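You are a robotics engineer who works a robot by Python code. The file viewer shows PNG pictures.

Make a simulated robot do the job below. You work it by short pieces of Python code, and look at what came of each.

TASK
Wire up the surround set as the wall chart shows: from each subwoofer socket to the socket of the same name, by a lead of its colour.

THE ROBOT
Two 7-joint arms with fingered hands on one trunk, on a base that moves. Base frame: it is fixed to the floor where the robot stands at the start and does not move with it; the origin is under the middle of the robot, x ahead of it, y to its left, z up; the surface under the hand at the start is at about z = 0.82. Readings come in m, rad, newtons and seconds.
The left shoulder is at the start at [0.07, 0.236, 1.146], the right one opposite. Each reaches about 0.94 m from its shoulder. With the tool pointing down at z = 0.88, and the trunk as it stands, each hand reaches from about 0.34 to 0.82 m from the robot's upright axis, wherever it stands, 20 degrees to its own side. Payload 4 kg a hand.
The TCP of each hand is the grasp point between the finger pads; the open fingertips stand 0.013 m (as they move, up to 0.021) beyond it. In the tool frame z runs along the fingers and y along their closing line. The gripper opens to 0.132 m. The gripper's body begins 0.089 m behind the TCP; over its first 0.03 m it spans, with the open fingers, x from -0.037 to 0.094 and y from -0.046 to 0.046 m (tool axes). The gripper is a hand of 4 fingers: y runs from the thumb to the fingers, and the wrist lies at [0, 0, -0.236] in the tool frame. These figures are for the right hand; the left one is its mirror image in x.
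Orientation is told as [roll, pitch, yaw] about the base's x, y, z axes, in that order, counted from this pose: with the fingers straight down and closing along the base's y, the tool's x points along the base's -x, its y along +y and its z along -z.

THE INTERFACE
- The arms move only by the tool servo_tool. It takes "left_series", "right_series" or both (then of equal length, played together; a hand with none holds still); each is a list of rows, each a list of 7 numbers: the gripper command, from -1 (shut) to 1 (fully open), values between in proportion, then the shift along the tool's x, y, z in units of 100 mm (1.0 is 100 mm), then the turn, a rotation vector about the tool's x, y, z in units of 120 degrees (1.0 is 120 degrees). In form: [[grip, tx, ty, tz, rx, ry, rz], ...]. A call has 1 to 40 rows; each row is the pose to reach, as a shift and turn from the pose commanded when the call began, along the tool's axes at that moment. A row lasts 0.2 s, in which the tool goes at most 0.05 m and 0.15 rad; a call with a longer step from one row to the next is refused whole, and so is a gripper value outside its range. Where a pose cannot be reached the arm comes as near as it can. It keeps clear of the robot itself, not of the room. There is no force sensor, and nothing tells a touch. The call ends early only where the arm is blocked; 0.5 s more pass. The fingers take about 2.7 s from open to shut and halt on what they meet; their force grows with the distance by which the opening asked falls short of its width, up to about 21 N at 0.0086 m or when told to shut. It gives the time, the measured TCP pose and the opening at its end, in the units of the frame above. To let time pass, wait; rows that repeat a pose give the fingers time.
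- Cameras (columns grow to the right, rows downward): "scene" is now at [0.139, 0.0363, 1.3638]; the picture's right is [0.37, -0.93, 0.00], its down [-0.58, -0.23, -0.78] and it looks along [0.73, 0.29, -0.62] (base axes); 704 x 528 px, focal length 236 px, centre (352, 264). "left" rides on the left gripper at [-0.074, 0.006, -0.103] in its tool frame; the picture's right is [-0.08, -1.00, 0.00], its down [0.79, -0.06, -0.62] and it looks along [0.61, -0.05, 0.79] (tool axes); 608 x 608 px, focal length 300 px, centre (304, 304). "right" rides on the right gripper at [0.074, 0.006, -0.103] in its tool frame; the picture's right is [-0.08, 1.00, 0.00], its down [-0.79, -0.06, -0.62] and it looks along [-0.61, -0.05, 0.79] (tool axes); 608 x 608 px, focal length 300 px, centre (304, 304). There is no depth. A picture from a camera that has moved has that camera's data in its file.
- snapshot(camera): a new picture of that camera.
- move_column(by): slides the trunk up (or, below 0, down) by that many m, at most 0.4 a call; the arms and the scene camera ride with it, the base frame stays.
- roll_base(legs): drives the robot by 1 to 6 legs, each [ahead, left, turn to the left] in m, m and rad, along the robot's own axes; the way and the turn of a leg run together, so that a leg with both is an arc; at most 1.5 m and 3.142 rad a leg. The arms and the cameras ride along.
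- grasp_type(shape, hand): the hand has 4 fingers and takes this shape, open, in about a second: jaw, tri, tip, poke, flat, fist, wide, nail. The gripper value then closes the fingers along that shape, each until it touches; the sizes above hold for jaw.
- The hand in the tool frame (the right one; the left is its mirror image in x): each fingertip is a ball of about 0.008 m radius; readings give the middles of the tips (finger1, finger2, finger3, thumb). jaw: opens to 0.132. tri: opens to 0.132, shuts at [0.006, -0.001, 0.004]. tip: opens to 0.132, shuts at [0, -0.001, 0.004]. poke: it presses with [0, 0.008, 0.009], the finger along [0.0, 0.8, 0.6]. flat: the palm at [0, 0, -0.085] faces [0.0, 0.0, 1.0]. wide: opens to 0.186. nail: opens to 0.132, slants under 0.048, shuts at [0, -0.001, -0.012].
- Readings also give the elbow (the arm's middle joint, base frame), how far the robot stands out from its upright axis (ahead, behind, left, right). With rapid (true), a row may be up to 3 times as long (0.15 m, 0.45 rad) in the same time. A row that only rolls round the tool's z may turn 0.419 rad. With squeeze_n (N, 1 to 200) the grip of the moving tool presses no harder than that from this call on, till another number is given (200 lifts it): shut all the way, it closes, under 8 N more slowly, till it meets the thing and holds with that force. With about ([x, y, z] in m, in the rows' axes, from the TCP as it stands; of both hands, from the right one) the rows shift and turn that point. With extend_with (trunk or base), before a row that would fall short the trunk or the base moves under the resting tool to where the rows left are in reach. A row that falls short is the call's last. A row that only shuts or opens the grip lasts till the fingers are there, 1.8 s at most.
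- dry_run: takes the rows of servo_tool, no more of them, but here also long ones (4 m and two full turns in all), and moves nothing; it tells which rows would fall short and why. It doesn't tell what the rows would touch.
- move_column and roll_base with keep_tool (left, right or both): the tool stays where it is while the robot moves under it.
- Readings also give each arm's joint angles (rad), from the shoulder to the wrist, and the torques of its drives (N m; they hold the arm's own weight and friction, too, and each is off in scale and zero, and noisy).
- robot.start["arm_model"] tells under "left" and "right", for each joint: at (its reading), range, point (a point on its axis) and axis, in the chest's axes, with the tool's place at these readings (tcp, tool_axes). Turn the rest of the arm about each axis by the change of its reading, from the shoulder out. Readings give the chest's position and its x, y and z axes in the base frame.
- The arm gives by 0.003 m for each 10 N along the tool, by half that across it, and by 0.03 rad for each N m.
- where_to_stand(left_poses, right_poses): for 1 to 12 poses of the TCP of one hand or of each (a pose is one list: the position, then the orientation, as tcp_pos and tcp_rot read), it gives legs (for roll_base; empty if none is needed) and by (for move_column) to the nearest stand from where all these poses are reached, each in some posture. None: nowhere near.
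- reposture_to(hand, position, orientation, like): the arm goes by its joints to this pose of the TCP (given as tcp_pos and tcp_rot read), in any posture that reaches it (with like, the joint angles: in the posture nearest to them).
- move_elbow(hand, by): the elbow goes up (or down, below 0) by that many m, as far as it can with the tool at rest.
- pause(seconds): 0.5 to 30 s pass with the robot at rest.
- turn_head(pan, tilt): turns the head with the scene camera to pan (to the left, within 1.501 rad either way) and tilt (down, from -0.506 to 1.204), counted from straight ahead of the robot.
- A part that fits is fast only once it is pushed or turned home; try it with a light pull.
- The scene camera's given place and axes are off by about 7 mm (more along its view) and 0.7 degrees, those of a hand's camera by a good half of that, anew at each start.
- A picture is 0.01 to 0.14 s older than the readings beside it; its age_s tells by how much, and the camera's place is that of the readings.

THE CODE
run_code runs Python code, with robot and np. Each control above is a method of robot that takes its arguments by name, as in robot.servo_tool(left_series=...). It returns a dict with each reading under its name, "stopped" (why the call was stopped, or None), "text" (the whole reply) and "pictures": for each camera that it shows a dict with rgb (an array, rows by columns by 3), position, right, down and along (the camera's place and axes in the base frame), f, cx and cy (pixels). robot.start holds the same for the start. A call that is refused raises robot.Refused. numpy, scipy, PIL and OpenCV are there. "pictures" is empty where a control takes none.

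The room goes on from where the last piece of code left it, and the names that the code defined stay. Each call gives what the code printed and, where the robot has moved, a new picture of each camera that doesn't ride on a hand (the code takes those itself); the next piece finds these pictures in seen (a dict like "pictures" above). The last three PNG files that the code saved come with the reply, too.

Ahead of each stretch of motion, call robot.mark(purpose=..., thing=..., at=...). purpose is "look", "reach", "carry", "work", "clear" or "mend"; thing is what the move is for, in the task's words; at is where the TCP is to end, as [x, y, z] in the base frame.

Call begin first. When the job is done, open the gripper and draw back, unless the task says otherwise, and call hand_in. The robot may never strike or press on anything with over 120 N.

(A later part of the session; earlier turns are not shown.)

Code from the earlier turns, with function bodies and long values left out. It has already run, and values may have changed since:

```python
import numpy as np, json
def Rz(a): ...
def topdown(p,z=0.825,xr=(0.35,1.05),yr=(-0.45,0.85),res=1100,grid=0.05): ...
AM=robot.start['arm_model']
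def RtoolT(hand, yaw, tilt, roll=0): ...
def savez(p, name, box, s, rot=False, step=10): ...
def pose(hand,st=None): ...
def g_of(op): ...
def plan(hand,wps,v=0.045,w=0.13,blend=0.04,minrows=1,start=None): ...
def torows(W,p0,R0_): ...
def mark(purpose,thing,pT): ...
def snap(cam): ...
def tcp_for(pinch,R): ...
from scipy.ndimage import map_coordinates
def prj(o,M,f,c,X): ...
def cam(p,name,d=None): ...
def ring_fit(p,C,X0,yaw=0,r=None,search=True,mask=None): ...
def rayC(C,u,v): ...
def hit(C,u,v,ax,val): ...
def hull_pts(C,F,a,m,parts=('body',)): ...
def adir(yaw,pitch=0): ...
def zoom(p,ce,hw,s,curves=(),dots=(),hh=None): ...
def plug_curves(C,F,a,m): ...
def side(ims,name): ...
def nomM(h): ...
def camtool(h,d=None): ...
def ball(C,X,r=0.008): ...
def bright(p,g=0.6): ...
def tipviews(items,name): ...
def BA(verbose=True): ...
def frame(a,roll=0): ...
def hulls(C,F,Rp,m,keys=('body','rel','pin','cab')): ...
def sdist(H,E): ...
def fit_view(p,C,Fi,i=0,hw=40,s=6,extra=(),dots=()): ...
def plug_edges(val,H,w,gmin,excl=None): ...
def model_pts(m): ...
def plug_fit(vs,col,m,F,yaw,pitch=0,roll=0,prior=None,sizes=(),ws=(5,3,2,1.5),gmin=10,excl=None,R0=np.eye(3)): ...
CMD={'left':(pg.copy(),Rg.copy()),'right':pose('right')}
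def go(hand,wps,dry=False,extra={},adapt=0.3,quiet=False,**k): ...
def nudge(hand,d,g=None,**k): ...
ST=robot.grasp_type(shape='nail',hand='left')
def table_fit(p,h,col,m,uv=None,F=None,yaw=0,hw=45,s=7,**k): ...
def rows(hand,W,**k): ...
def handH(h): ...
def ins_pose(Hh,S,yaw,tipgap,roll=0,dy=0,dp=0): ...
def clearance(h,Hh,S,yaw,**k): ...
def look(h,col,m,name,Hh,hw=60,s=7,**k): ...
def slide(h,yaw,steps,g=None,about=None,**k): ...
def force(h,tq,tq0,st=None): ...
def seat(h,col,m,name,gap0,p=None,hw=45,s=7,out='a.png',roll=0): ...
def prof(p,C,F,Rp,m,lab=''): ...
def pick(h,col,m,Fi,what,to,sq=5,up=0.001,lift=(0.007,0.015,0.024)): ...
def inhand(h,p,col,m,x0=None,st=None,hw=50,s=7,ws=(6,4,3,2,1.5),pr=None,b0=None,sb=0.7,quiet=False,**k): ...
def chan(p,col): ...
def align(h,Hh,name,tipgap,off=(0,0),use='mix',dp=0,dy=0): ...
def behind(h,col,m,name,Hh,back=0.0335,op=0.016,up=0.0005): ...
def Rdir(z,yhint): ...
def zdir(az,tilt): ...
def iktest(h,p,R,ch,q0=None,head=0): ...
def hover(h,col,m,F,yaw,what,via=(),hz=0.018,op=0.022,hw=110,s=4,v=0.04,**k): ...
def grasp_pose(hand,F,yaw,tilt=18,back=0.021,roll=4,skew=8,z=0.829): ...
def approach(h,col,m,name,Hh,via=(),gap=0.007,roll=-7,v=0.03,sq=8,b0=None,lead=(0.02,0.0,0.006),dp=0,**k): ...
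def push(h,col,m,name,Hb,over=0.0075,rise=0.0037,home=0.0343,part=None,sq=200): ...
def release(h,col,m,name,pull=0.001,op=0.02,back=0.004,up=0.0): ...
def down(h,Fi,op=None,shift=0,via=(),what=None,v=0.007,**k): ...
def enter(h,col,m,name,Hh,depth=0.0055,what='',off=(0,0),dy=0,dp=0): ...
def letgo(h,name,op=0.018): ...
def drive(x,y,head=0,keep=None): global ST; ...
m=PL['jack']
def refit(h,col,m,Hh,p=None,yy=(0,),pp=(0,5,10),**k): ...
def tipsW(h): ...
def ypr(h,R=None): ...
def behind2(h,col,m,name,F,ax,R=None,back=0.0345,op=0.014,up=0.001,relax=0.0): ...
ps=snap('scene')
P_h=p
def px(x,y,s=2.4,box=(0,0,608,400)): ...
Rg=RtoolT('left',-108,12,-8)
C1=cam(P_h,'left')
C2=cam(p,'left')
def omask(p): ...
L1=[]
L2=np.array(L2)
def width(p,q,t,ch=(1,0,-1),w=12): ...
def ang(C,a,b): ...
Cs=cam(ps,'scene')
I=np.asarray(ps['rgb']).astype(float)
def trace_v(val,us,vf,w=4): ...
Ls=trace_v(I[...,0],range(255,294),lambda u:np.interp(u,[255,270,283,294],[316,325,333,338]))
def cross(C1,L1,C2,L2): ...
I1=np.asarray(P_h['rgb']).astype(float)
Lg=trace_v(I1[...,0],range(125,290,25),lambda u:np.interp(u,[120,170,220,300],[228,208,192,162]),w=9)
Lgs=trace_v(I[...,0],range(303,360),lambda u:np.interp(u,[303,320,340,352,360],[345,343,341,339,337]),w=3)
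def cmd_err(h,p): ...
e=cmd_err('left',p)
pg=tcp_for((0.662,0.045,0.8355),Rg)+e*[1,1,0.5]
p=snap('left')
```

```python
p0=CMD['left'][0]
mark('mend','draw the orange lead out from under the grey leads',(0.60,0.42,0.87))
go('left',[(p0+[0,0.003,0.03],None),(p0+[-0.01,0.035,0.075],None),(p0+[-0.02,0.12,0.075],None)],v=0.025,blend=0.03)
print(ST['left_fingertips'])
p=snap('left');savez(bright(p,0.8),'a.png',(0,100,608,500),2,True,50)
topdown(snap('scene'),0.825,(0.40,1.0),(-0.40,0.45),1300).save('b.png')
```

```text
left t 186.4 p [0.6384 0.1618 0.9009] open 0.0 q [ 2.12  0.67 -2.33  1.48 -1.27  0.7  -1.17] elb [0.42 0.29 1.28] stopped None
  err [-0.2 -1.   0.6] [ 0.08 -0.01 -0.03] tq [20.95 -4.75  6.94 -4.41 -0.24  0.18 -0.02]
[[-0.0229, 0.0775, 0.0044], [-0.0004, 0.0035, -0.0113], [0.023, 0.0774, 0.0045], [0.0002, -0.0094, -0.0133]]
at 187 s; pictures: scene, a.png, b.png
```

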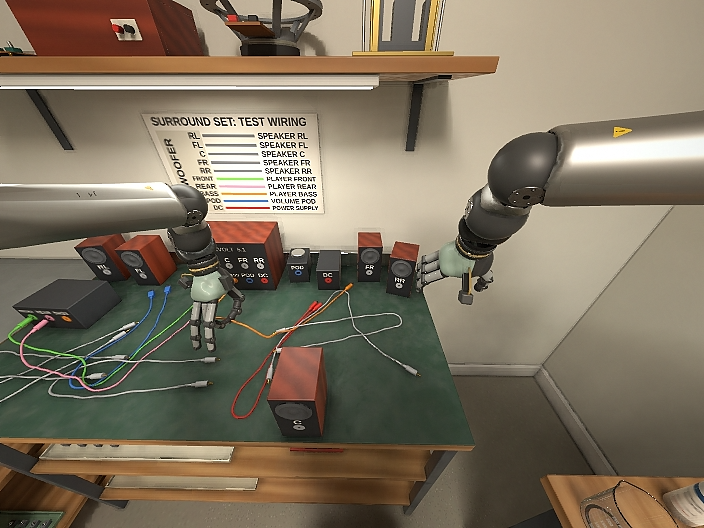

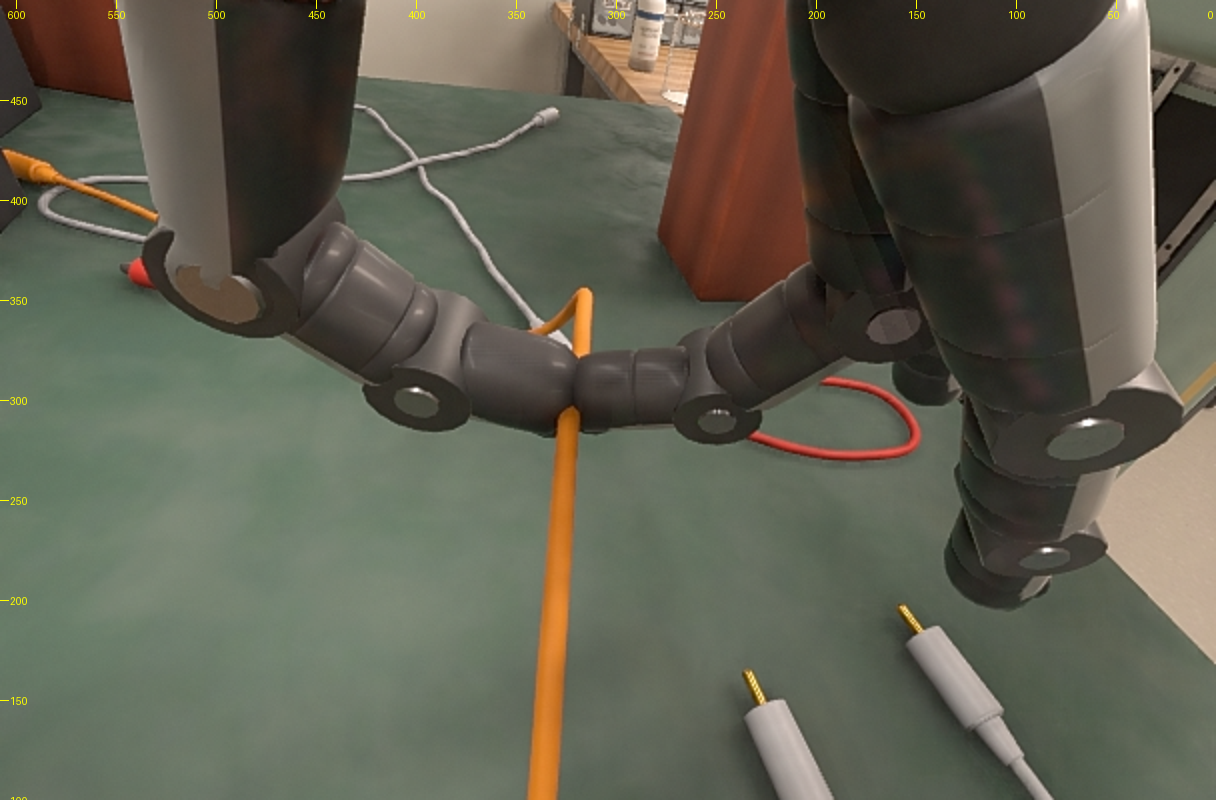

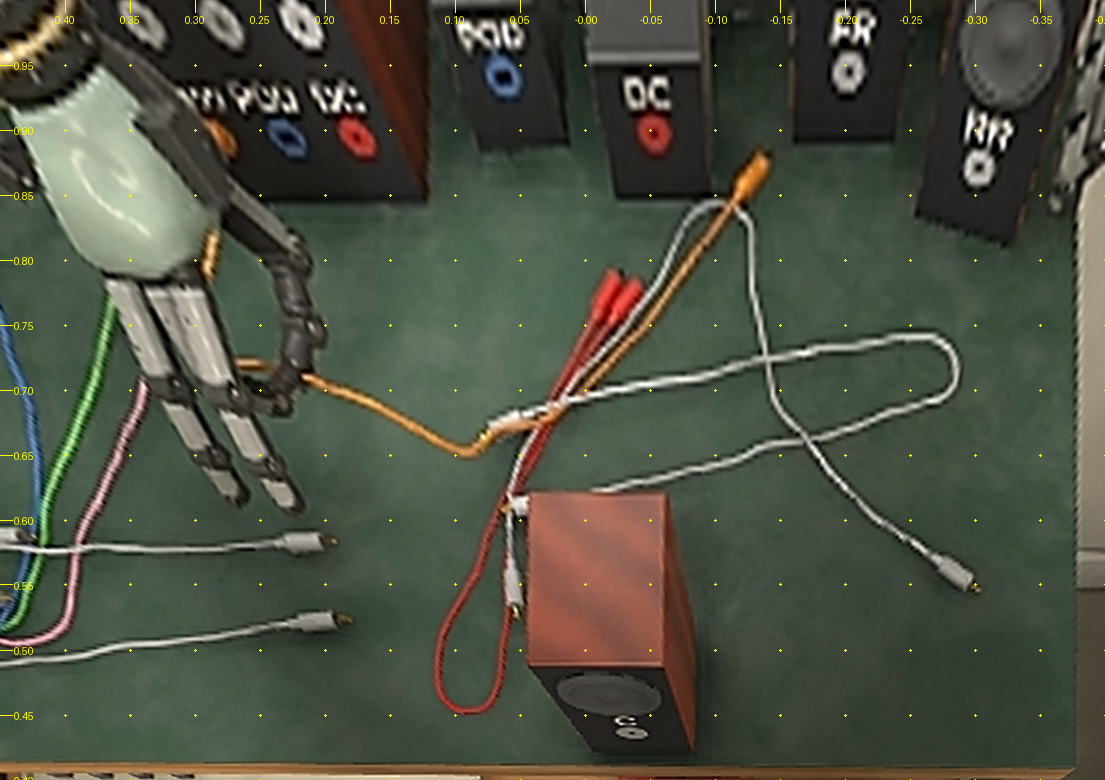

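```python
ps=snap('scene');savez(ps,'a.png',(220,270,380,400),8,False,20)
savez(bright(p,0.8),'b.png',(240,270,440,400),6,True,20)
pr=snap('right');savez(bright(pr,0.8),'c.png',(408,0,608,260),4,True,20)
```

```text
at 188 s; pictures: a.png, b.png, c.png
```

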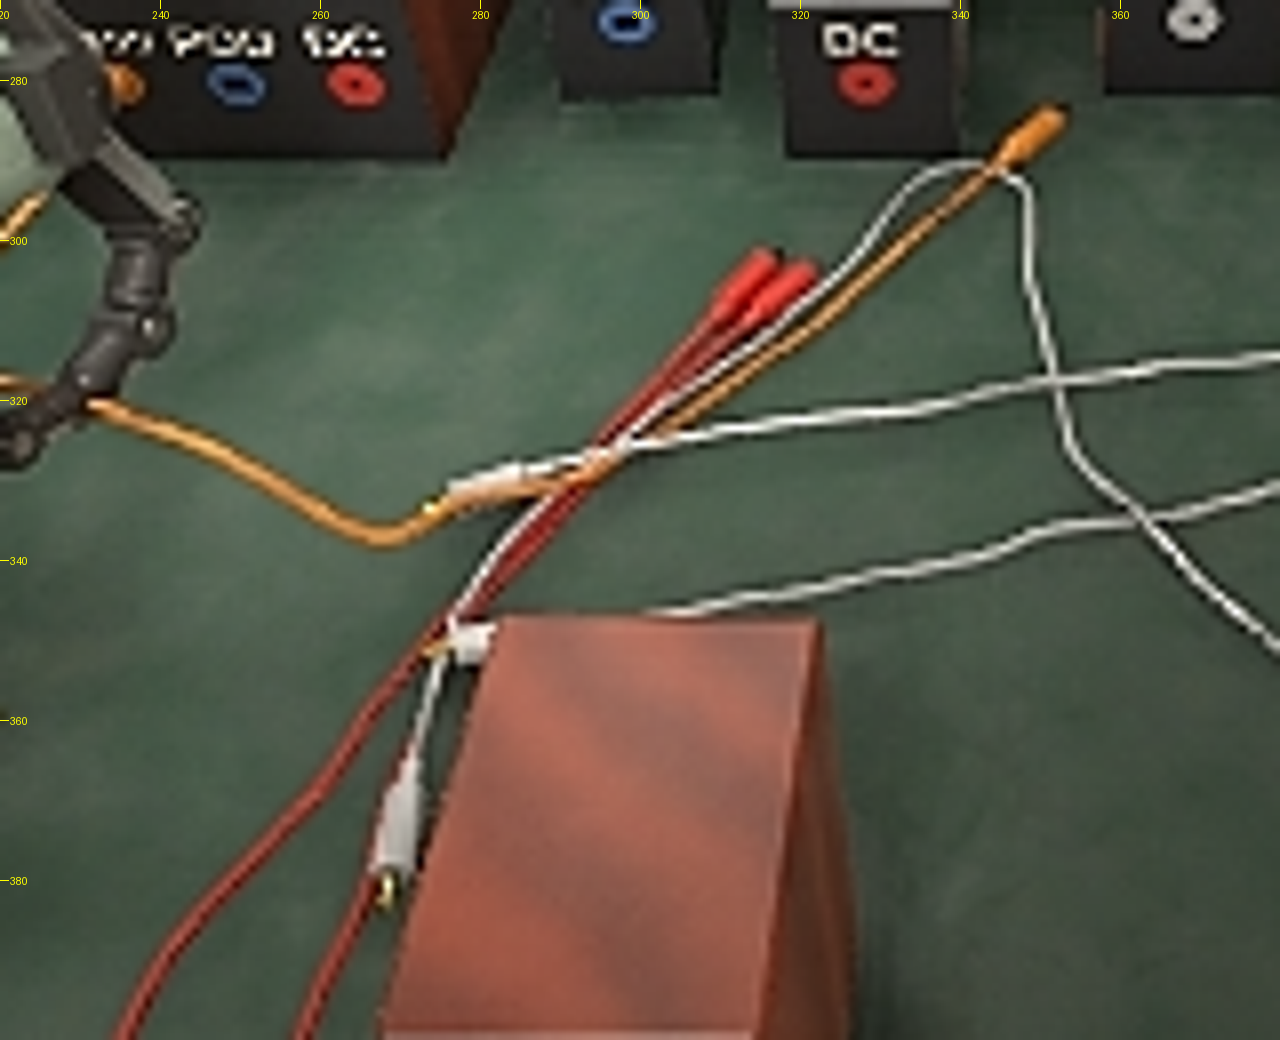

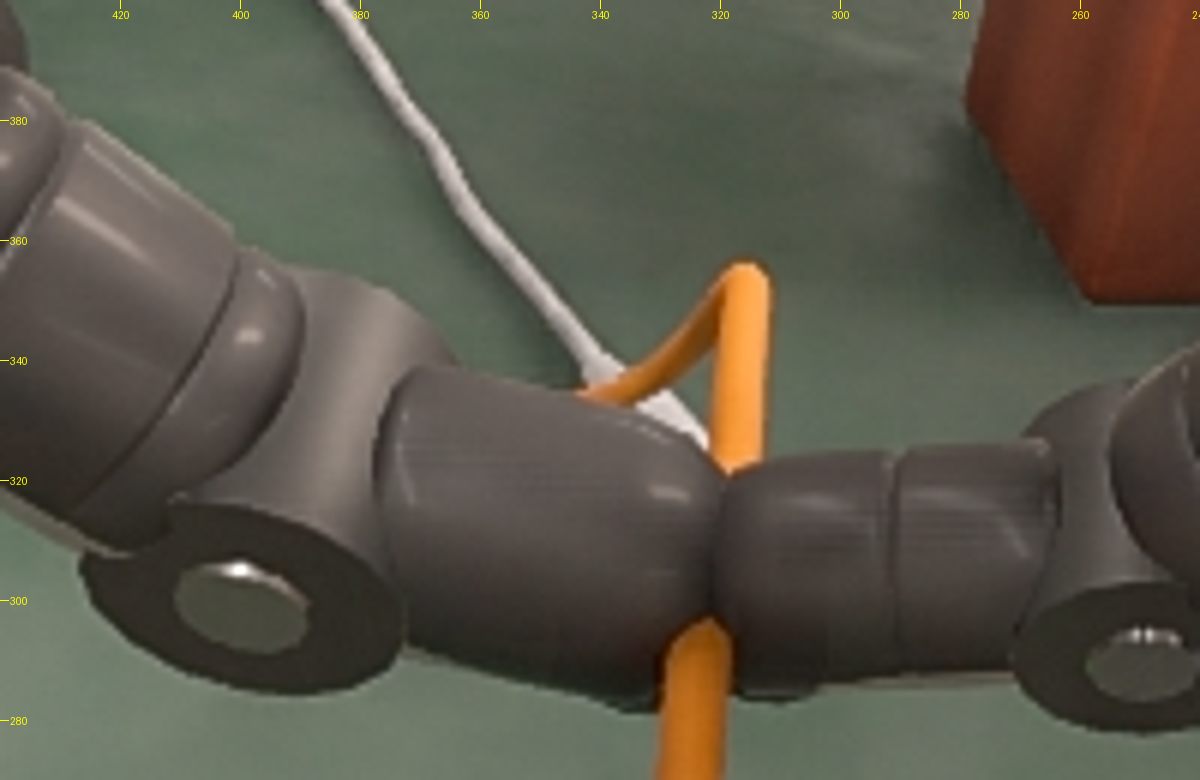

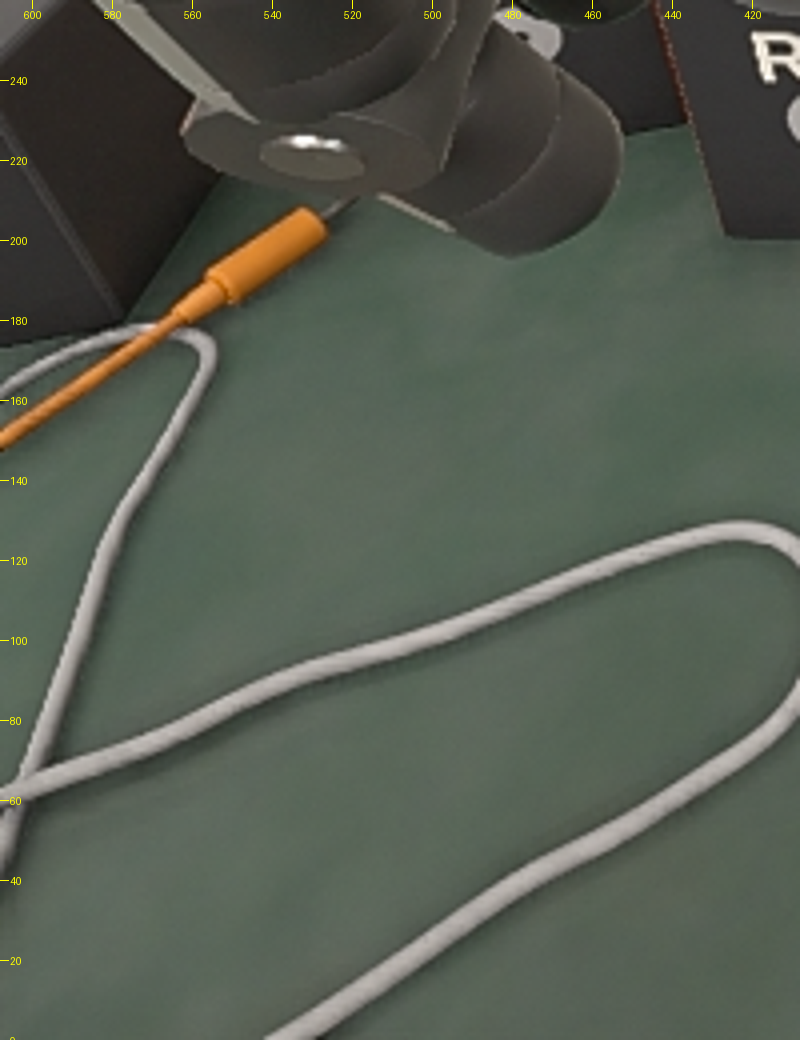

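```python
R1=RtoolT('left',-95,14,-8)
go('left',[(tcp_for((0.655,0.19,0.985),R1),R1),(tcp_for((0.665,0.30,0.985),R1),R1)],v=0.03,blend=0.04)
p=snap('left');savez(bright(p,0.8),'a.png',(0,100,608,500),2,True,50)
topdown(snap('scene'),0.825,(0.40,1.0),(-0.40,0.45),1300).save('b.png')
```

```text
left t 190.3 p [0.6607 0.2778 0.9748] open 0.0 q [ 2.22  0.64 -2.56  1.09 -1.45  0.96 -1.46] elb [0.41 0.29 1.3 ] stopped None
  err [ -0.6 -20.1   0.4] [ 0.14 -0.44 -0.09] tq [21.11 -6.69  5.33 -5.34 -0.12  0.16  0.07]
at 190 s; pictures: scene, a.png, b.png
```

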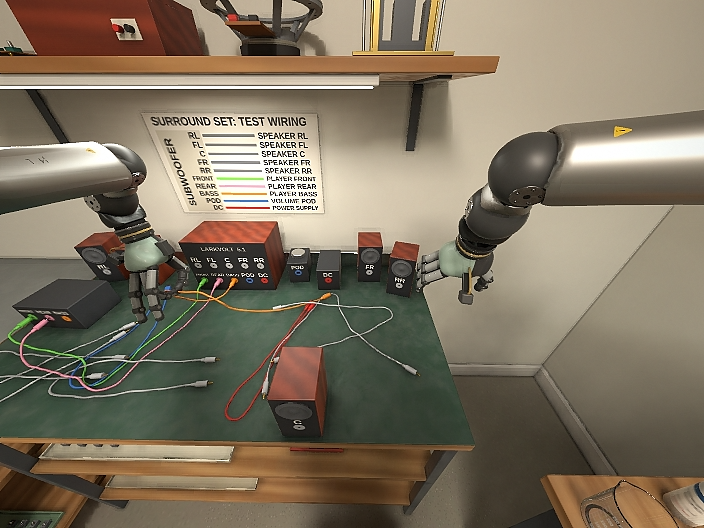

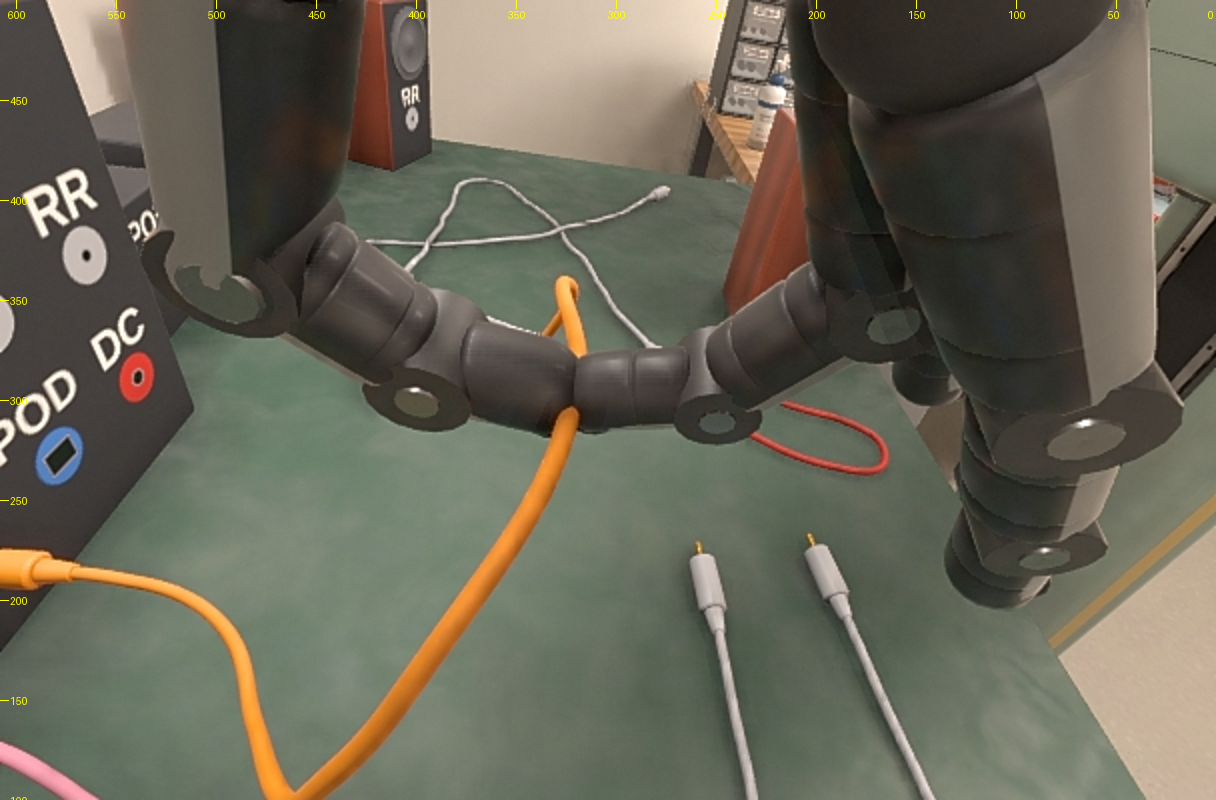

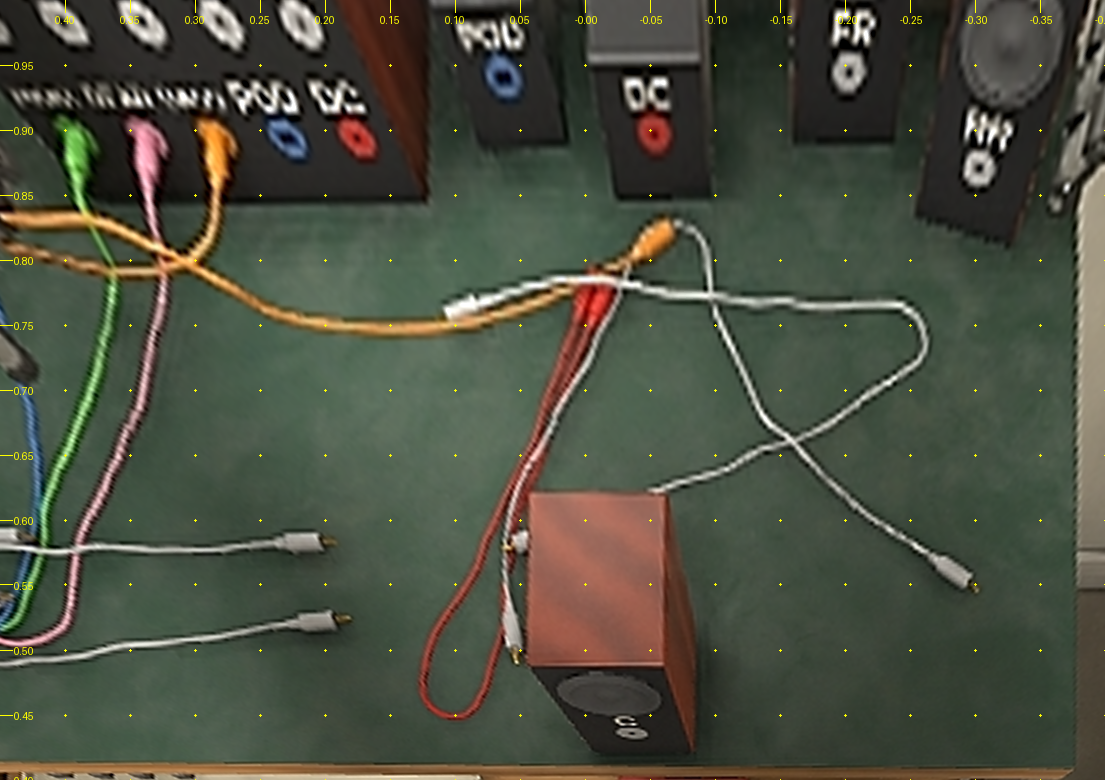

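```python
print(np.array(AM['left']['range']))
CMD['left']=pose('left')
R1=RtoolT('left',-85,4,-8);R2=RtoolT('left',-80,0,-8)
wp=[(tcp_for((0.655,0.37,0.93),R1),R1),(tcp_for((0.665,0.455,0.885),R2),R2)]
go('left',wp,v=0.025,blend=0.04,dry=True)
```

```text
[[-1.1519  2.9671]
 [-0.4014  2.5656]
 [-2.5656  2.5656]
 [ 0.0349  2.5133]
 [-1.4661  1.4661]
 [-2.0071  2.0071]
 [-3.002   3.002 ]]
10 rows: left hand would fall short: row 9, 10 (row 9: joint 3, 5 at its end (1 is at the shoulder); short by 0.009 m and 0.017 rad; another posture of the arm reaches the last pose; with extend_with the robot looks for a place from which the rows are in reach)
left fingertips at the last pose, as now bent (base frame): [[0.438, 0.598, 0.88], [0.516, 0.61, 0.884], [0.457, 0.557, 0.881], [0.527, 0.616, 0.884]]
at 190 s; pictures: scene
```

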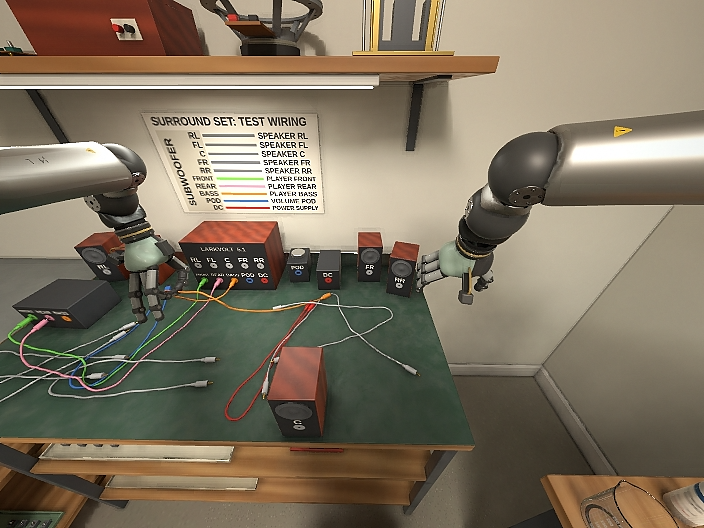

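```python
R1=RtoolT('left',-88,4,4);R2=RtoolT('left',-85,0,10)
wp=[(tcp_for((0.655,0.37,0.935),R1),R1),(tcp_for((0.668,0.455,0.89),R2),R2)]
W=plan('left',wp,start=CMD['left'],v=0.025,blend=0.04);t=robot.dry_run(left_series=torows(W,*CMD['left']))['text'];print(t)
if 'every row' in t:
    go('left',wp,v=0.025,blend=0.04)
    p=snap('left');savez(bright(p,0.8),'a.png',(0,100,608,500),2,True,50)
    topdown(snap('scene'),0.825,(0.40,1.0),(-0.40,0.55),1300).save('b.png')
```

```text
every row is in reach
left fingertips at the last pose, as now bent (base frame): [[0.444, 0.608, 0.86], [0.519, 0.612, 0.887], [0.46, 0.565, 0.861], [0.53, 0.616, 0.891]]
left t 192.8 p [0.6678 0.4542 0.8756] open 0.0 q [ 2.06  1.09 -2.26  1.17 -1.24  0.28 -1.42] elb [0.33 0.39 1.21] stopped None
  err [-0.1 -1.1 -3. ] [-0.28 -0.11 -0.25] tq [17.12 -5.17  5.5  -4.46 -0.88 -1.38  0.17]
at 194 s; pictures: scene, a.png, b.png
```

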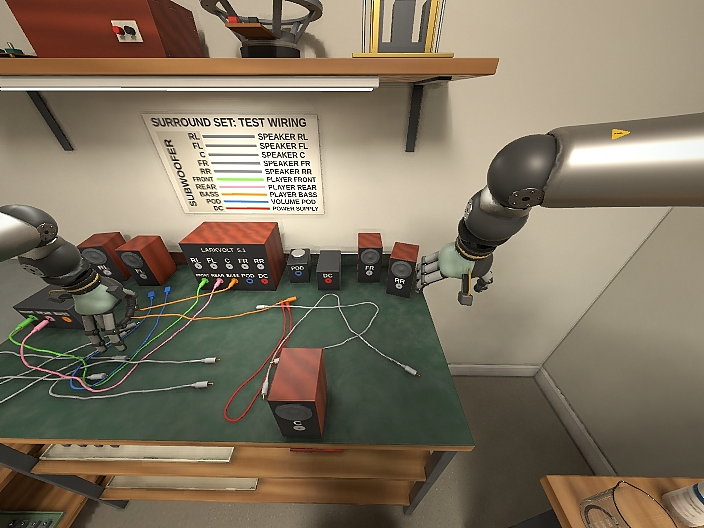

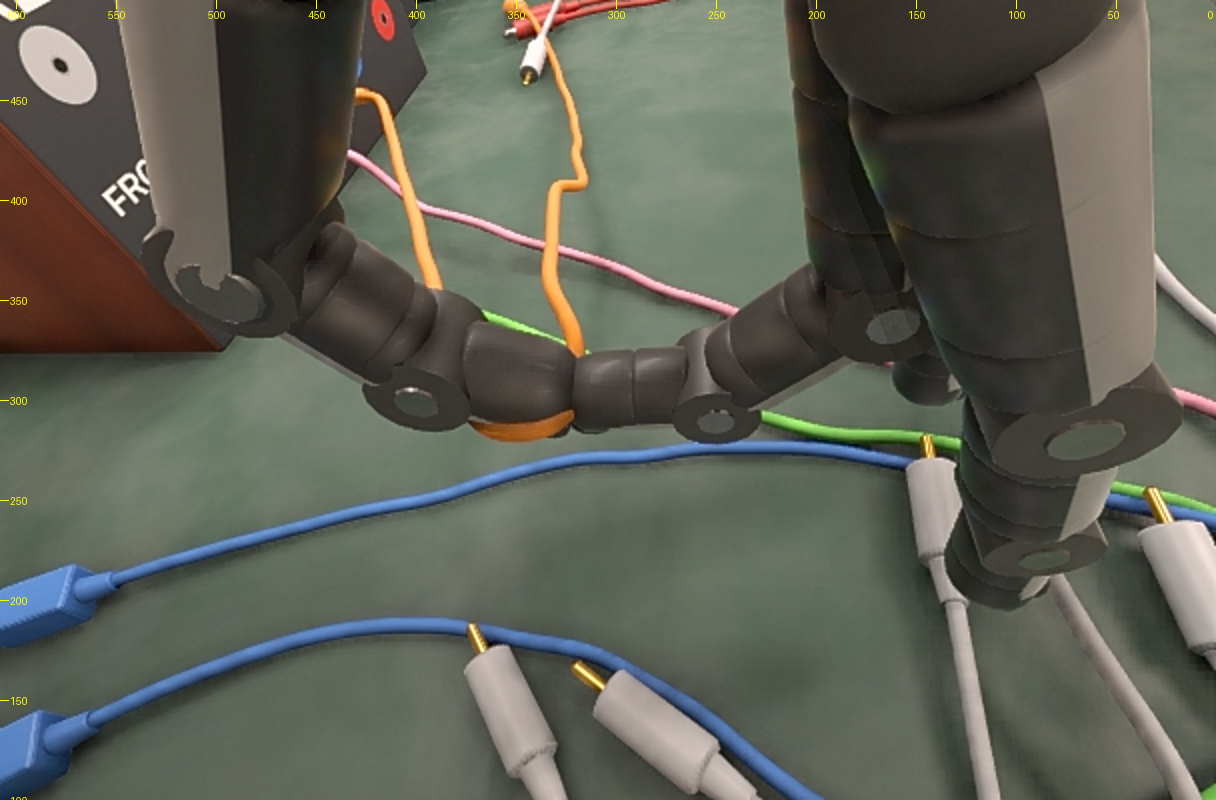

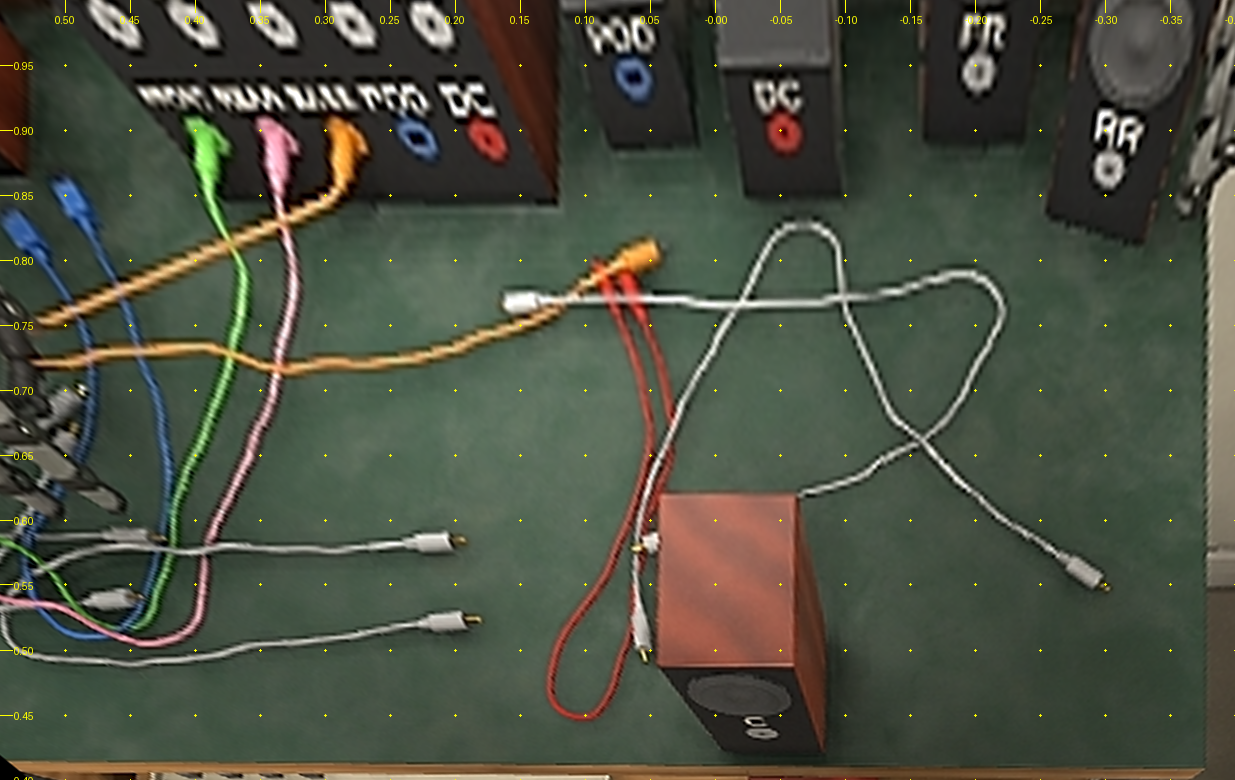

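```python
P_G12=p
R1=RtoolT('left',-85,4,4);R2=RtoolT('left',-82,8,-3)
go('left',[(tcp_for((0.665,0.39,0.895),R1),R1),(tcp_for((0.672,0.305,0.858),R2),R2)],v=0.03,blend=0.04)
mark('clear','orange cord',(0.70,0.22,0.90))
p0=CMD['left'][0];R3=RtoolT('left',-78,10,-5)
rows('left',[(p0,R2,g_of(0.022))])
mark('reach','second orange plug',(0.795,0.06,0.83))
go('left',[(p0+[0,-0.01,0.035],None),(tcp_for((0.745,0.11,0.895),R3),R3,g_of(0.02))],v=0.035)
p=snap('left');savez(bright(p,0.8),'a.png',(0,0,608,608),1.7,True,50)
topdown(snap('scene'),0.825,(0.40,1.0),(-0.40,0.55),1300).save('b.png')
```

```text
left t 197.5 p [0.6691 0.302  0.8457] open 0.0 q [ 1.89  0.9  -2.12  1.23 -1.34  0.43 -1.12] elb [0.39 0.35 1.21] stopped None
  err [-0.5 -1.4 -1.3] [0.11 0.2  0.49] tq [19.86 -3.92  7.87 -2.46  0.09  0.14 -0.02]
t 198.2 err [ 0.1  0.3 -0.5] [ 0.06  0.19 -0.2 ] open 0.0094 [-0.0003  0.0123 -0.0119  0.0001 -0.0154 -0.0133] tq [20.71 -4.72  7.23 -2.62 -0.14  0.25  0.03]
left t 201.0 p [0.7424 0.1078 0.8842] open 0.0198 q [ 1.9   0.49 -2.12  1.12 -1.26  0.61 -0.73] elb [0.47 0.23 1.23] stopped None
  err [-0.   0.   0.1] [-0.22  0.15 -0.09] tq [24.38 -1.69  6.75 -3.88  0.03  0.29  0.04]
at 201 s; pictures: scene, a.png, b.png
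```

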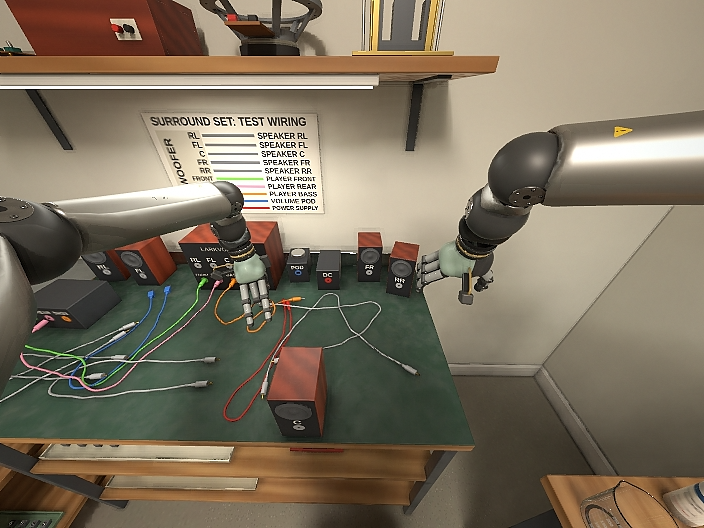

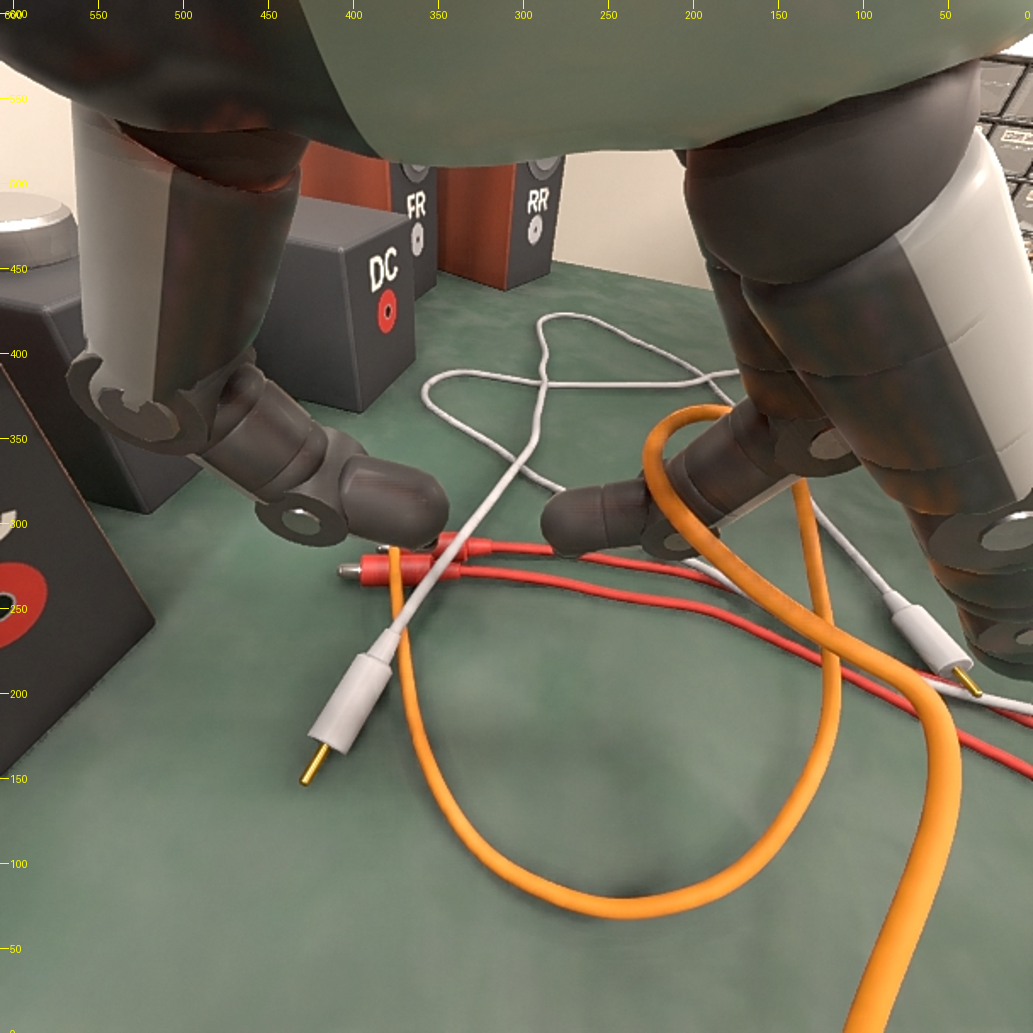

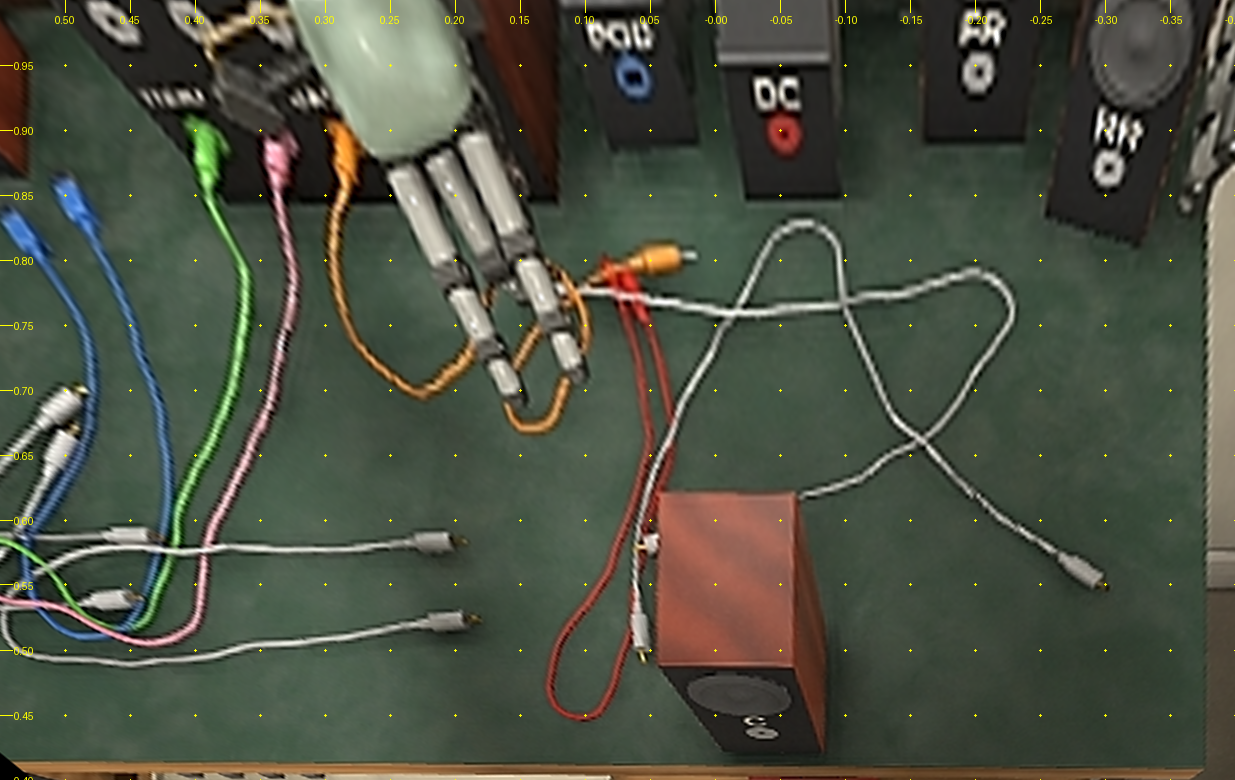

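```python
mark('mend','shed the orange cord from the finger',CMD['left'][0])
p0,R0=CMD['left']
rows('left',[(p0+[0.002,0,-0.004],R0,g_of(0.04)),(p0+[0.005,0,-0.008],R0,g_of(0.06)),(p0+[0.008,0,-0.010],R0,g_of(0.08)),(p0+[0.008,0,-0.010],R0,g_of(0.08))])
p=snap('left');savez(bright(p,0.8),'a.png',(0,0,608,608),1.7,True,50)
```

```text
t 202.3 err [-0.   0.9 -0.4] [-0.17 -0.08  0.14] open 0.0578 [ 0.0003  0.0401  0.0002 -0.0006 -0.0408 -0.0021] tq [24.94 -1.46  6.97 -3.55  0.15  0.2   0.05]
at 202 s; pictures: scene, a.png
```

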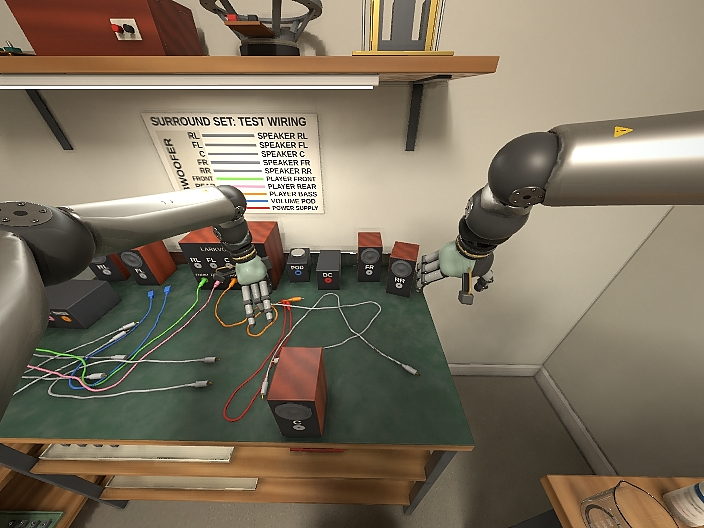

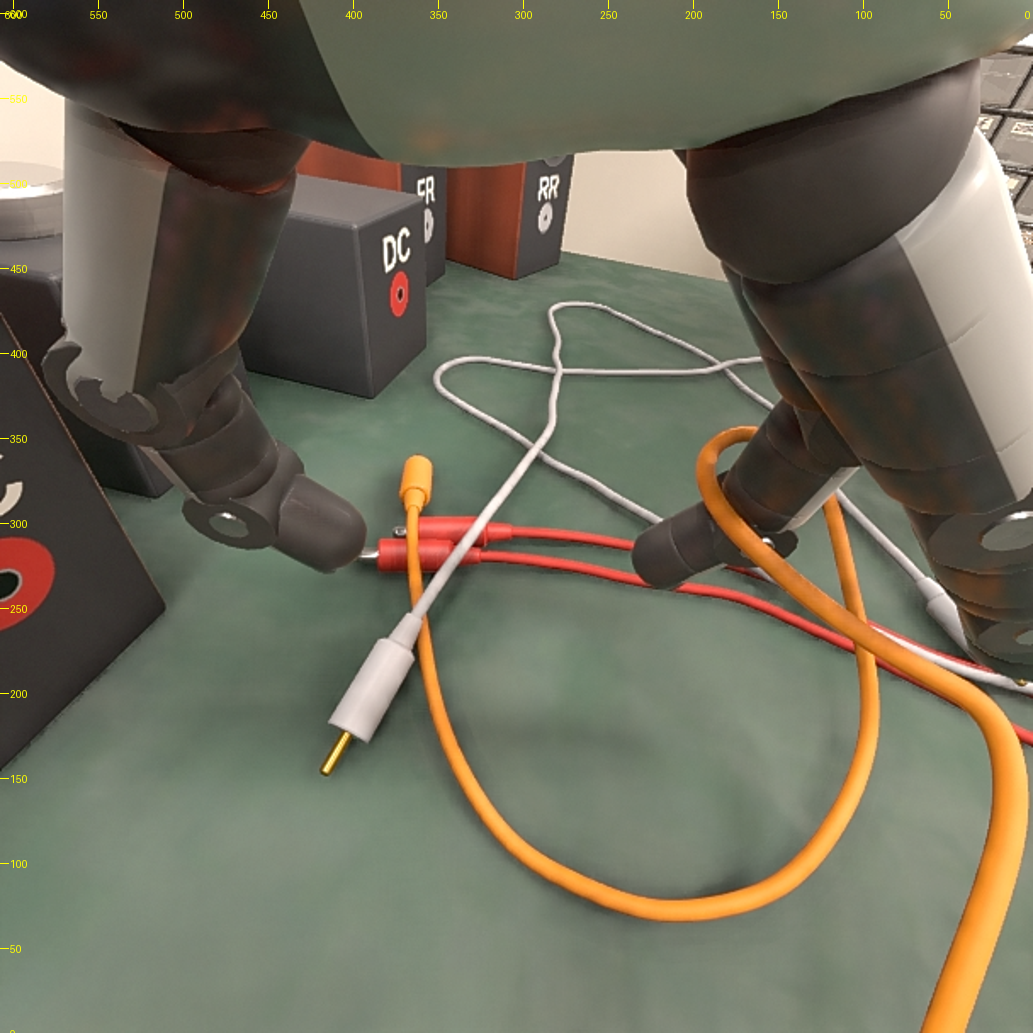

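```python
p0,R0=CMD['left'];R1=RtoolT('left',-78,10,-12)
W=plan('left',[(p0+[-0.035,0.005,-0.004],R1,1.0)],start=CMD['left'],v=0.008,minrows=6)
rows('left',[(w[0],w[1],1.0) for w in W])
p=snap('left');savez(bright(p,0.8),'a.png',(0,0,608,608),1.7,True,50)
```

```text
t 204.5 err [-0.6  0.3 -0.2] [0.16 0.01 0.11] open 0.1321 [ 0.0009  0.0743  0.0057  0.0003 -0.0757  0.0037] tq [24.38 -1.64  6.56 -3.52 -0.15  0.3  -0.01]
at 205 s; pictures: scene, a.png
```

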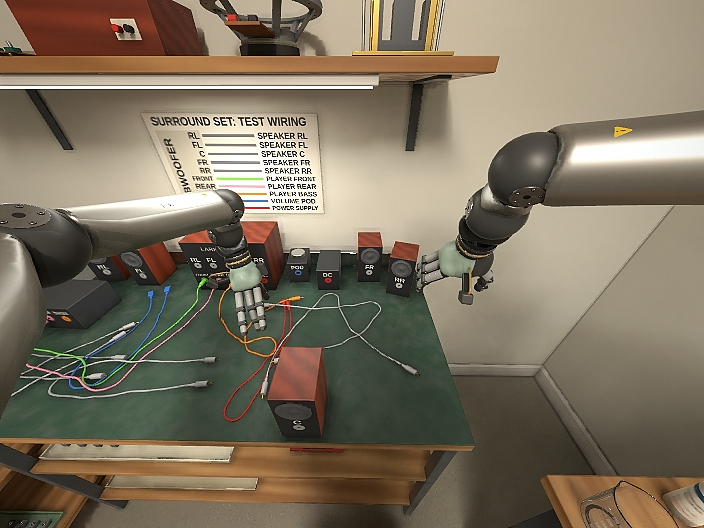

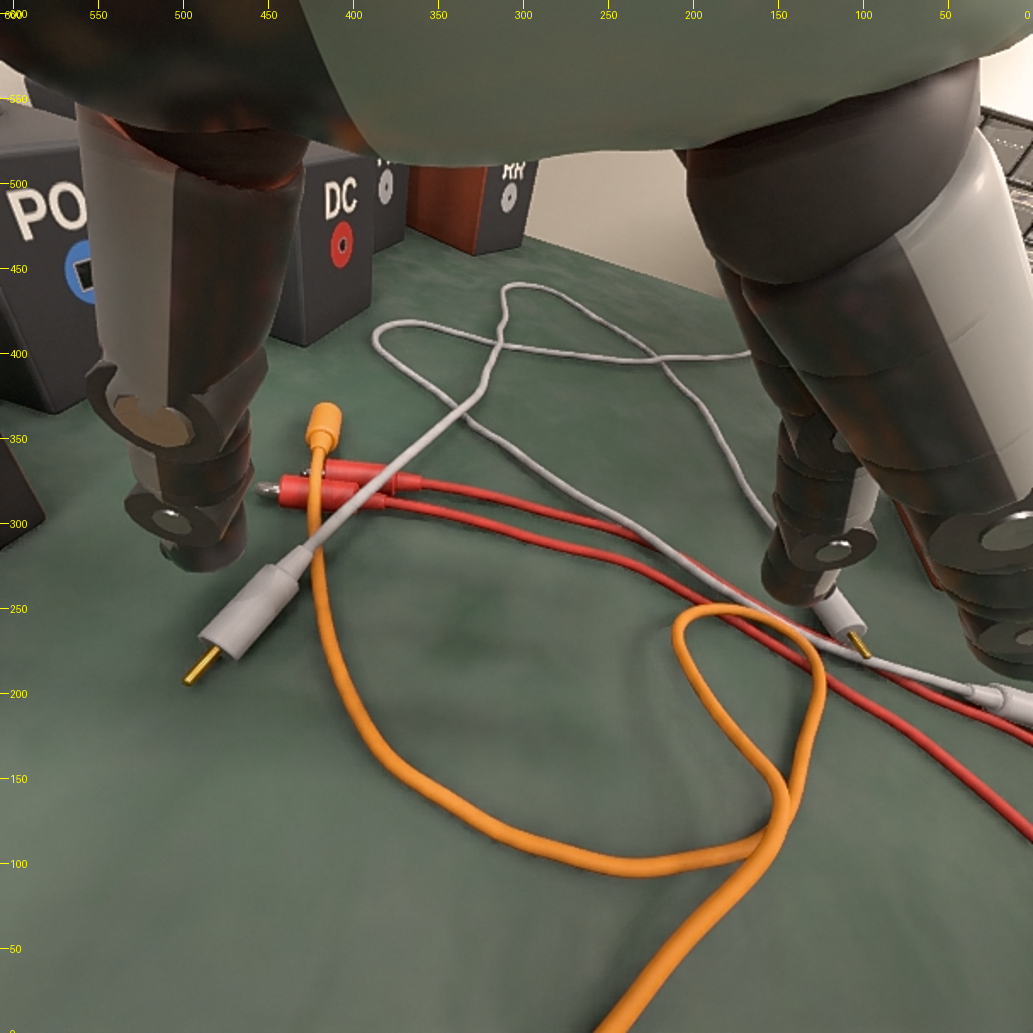

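```python
C=cam(p,'left');P_o1=p
F0=hit(C,416,364,2,0.826);print(F0)
Fi=plug_fit([(p,C)],'or2',m,F0,-78,pitch=-14,prior=lambda x:[(x[2]-826.3)/0.5],ws=(6,4,3,2,1.5));print(Fi['x'].round(1),Fi['n'],Fi['N'],Fi['sd'].round(2))
i1=fit_view(p,C,Fi,0,45,6)
mg=dict(m);mg.update(r=0.0065,L=0.027,rp=0.0016,Lp=0.013,r1=0.004,r2=0.003,L2=0.0105)
A=hit(C,480,229,2,0.8265);B=hit(C,441,268,2,0.828);yw=np.degrees(np.arctan2(*(A-B)[[1,0]]));print(A,B,yw,np.linalg.norm(A-B))
Fg=plug_fit([(p,C)],'grey',mg,A,yw,pitch=-3,prior=lambda x:[(x[2]-820-x[6])/0.1],sizes=('r','L','r1','r2','L2'),ws=(6,4,3,2,1.5));print(Fg['x'].round(2),Fg['n'],Fg['N'])
i2=fit_view(p,C,Fg,0,55,5)
side([i1,i2],'a.png')
# greys and blues as seen from the far point of the pull
C2=cam(P_G12,'left');savez(bright(P_G12,0.8),'b.png',(0,0,608,330),2.6,True,20)
```

```text
[0.8127 0.0334 0.826 ]
[811.9  33.9 826.3 -63.  -12.6   0. ] 64 65 [0.2  0.32 0.2  0.3  0.74 0.4 ]
[0.778  0.1436 0.8265] [0.7755 0.1182 0.828 ] 84.39957012381919 0.025591209908788045
[777.31 144.13 826.    83.29 -10.97   0.01   6.    25.13   4.08   2.75
  10.21] 155 166
at 205 s; pictures: a.png, b.png
```

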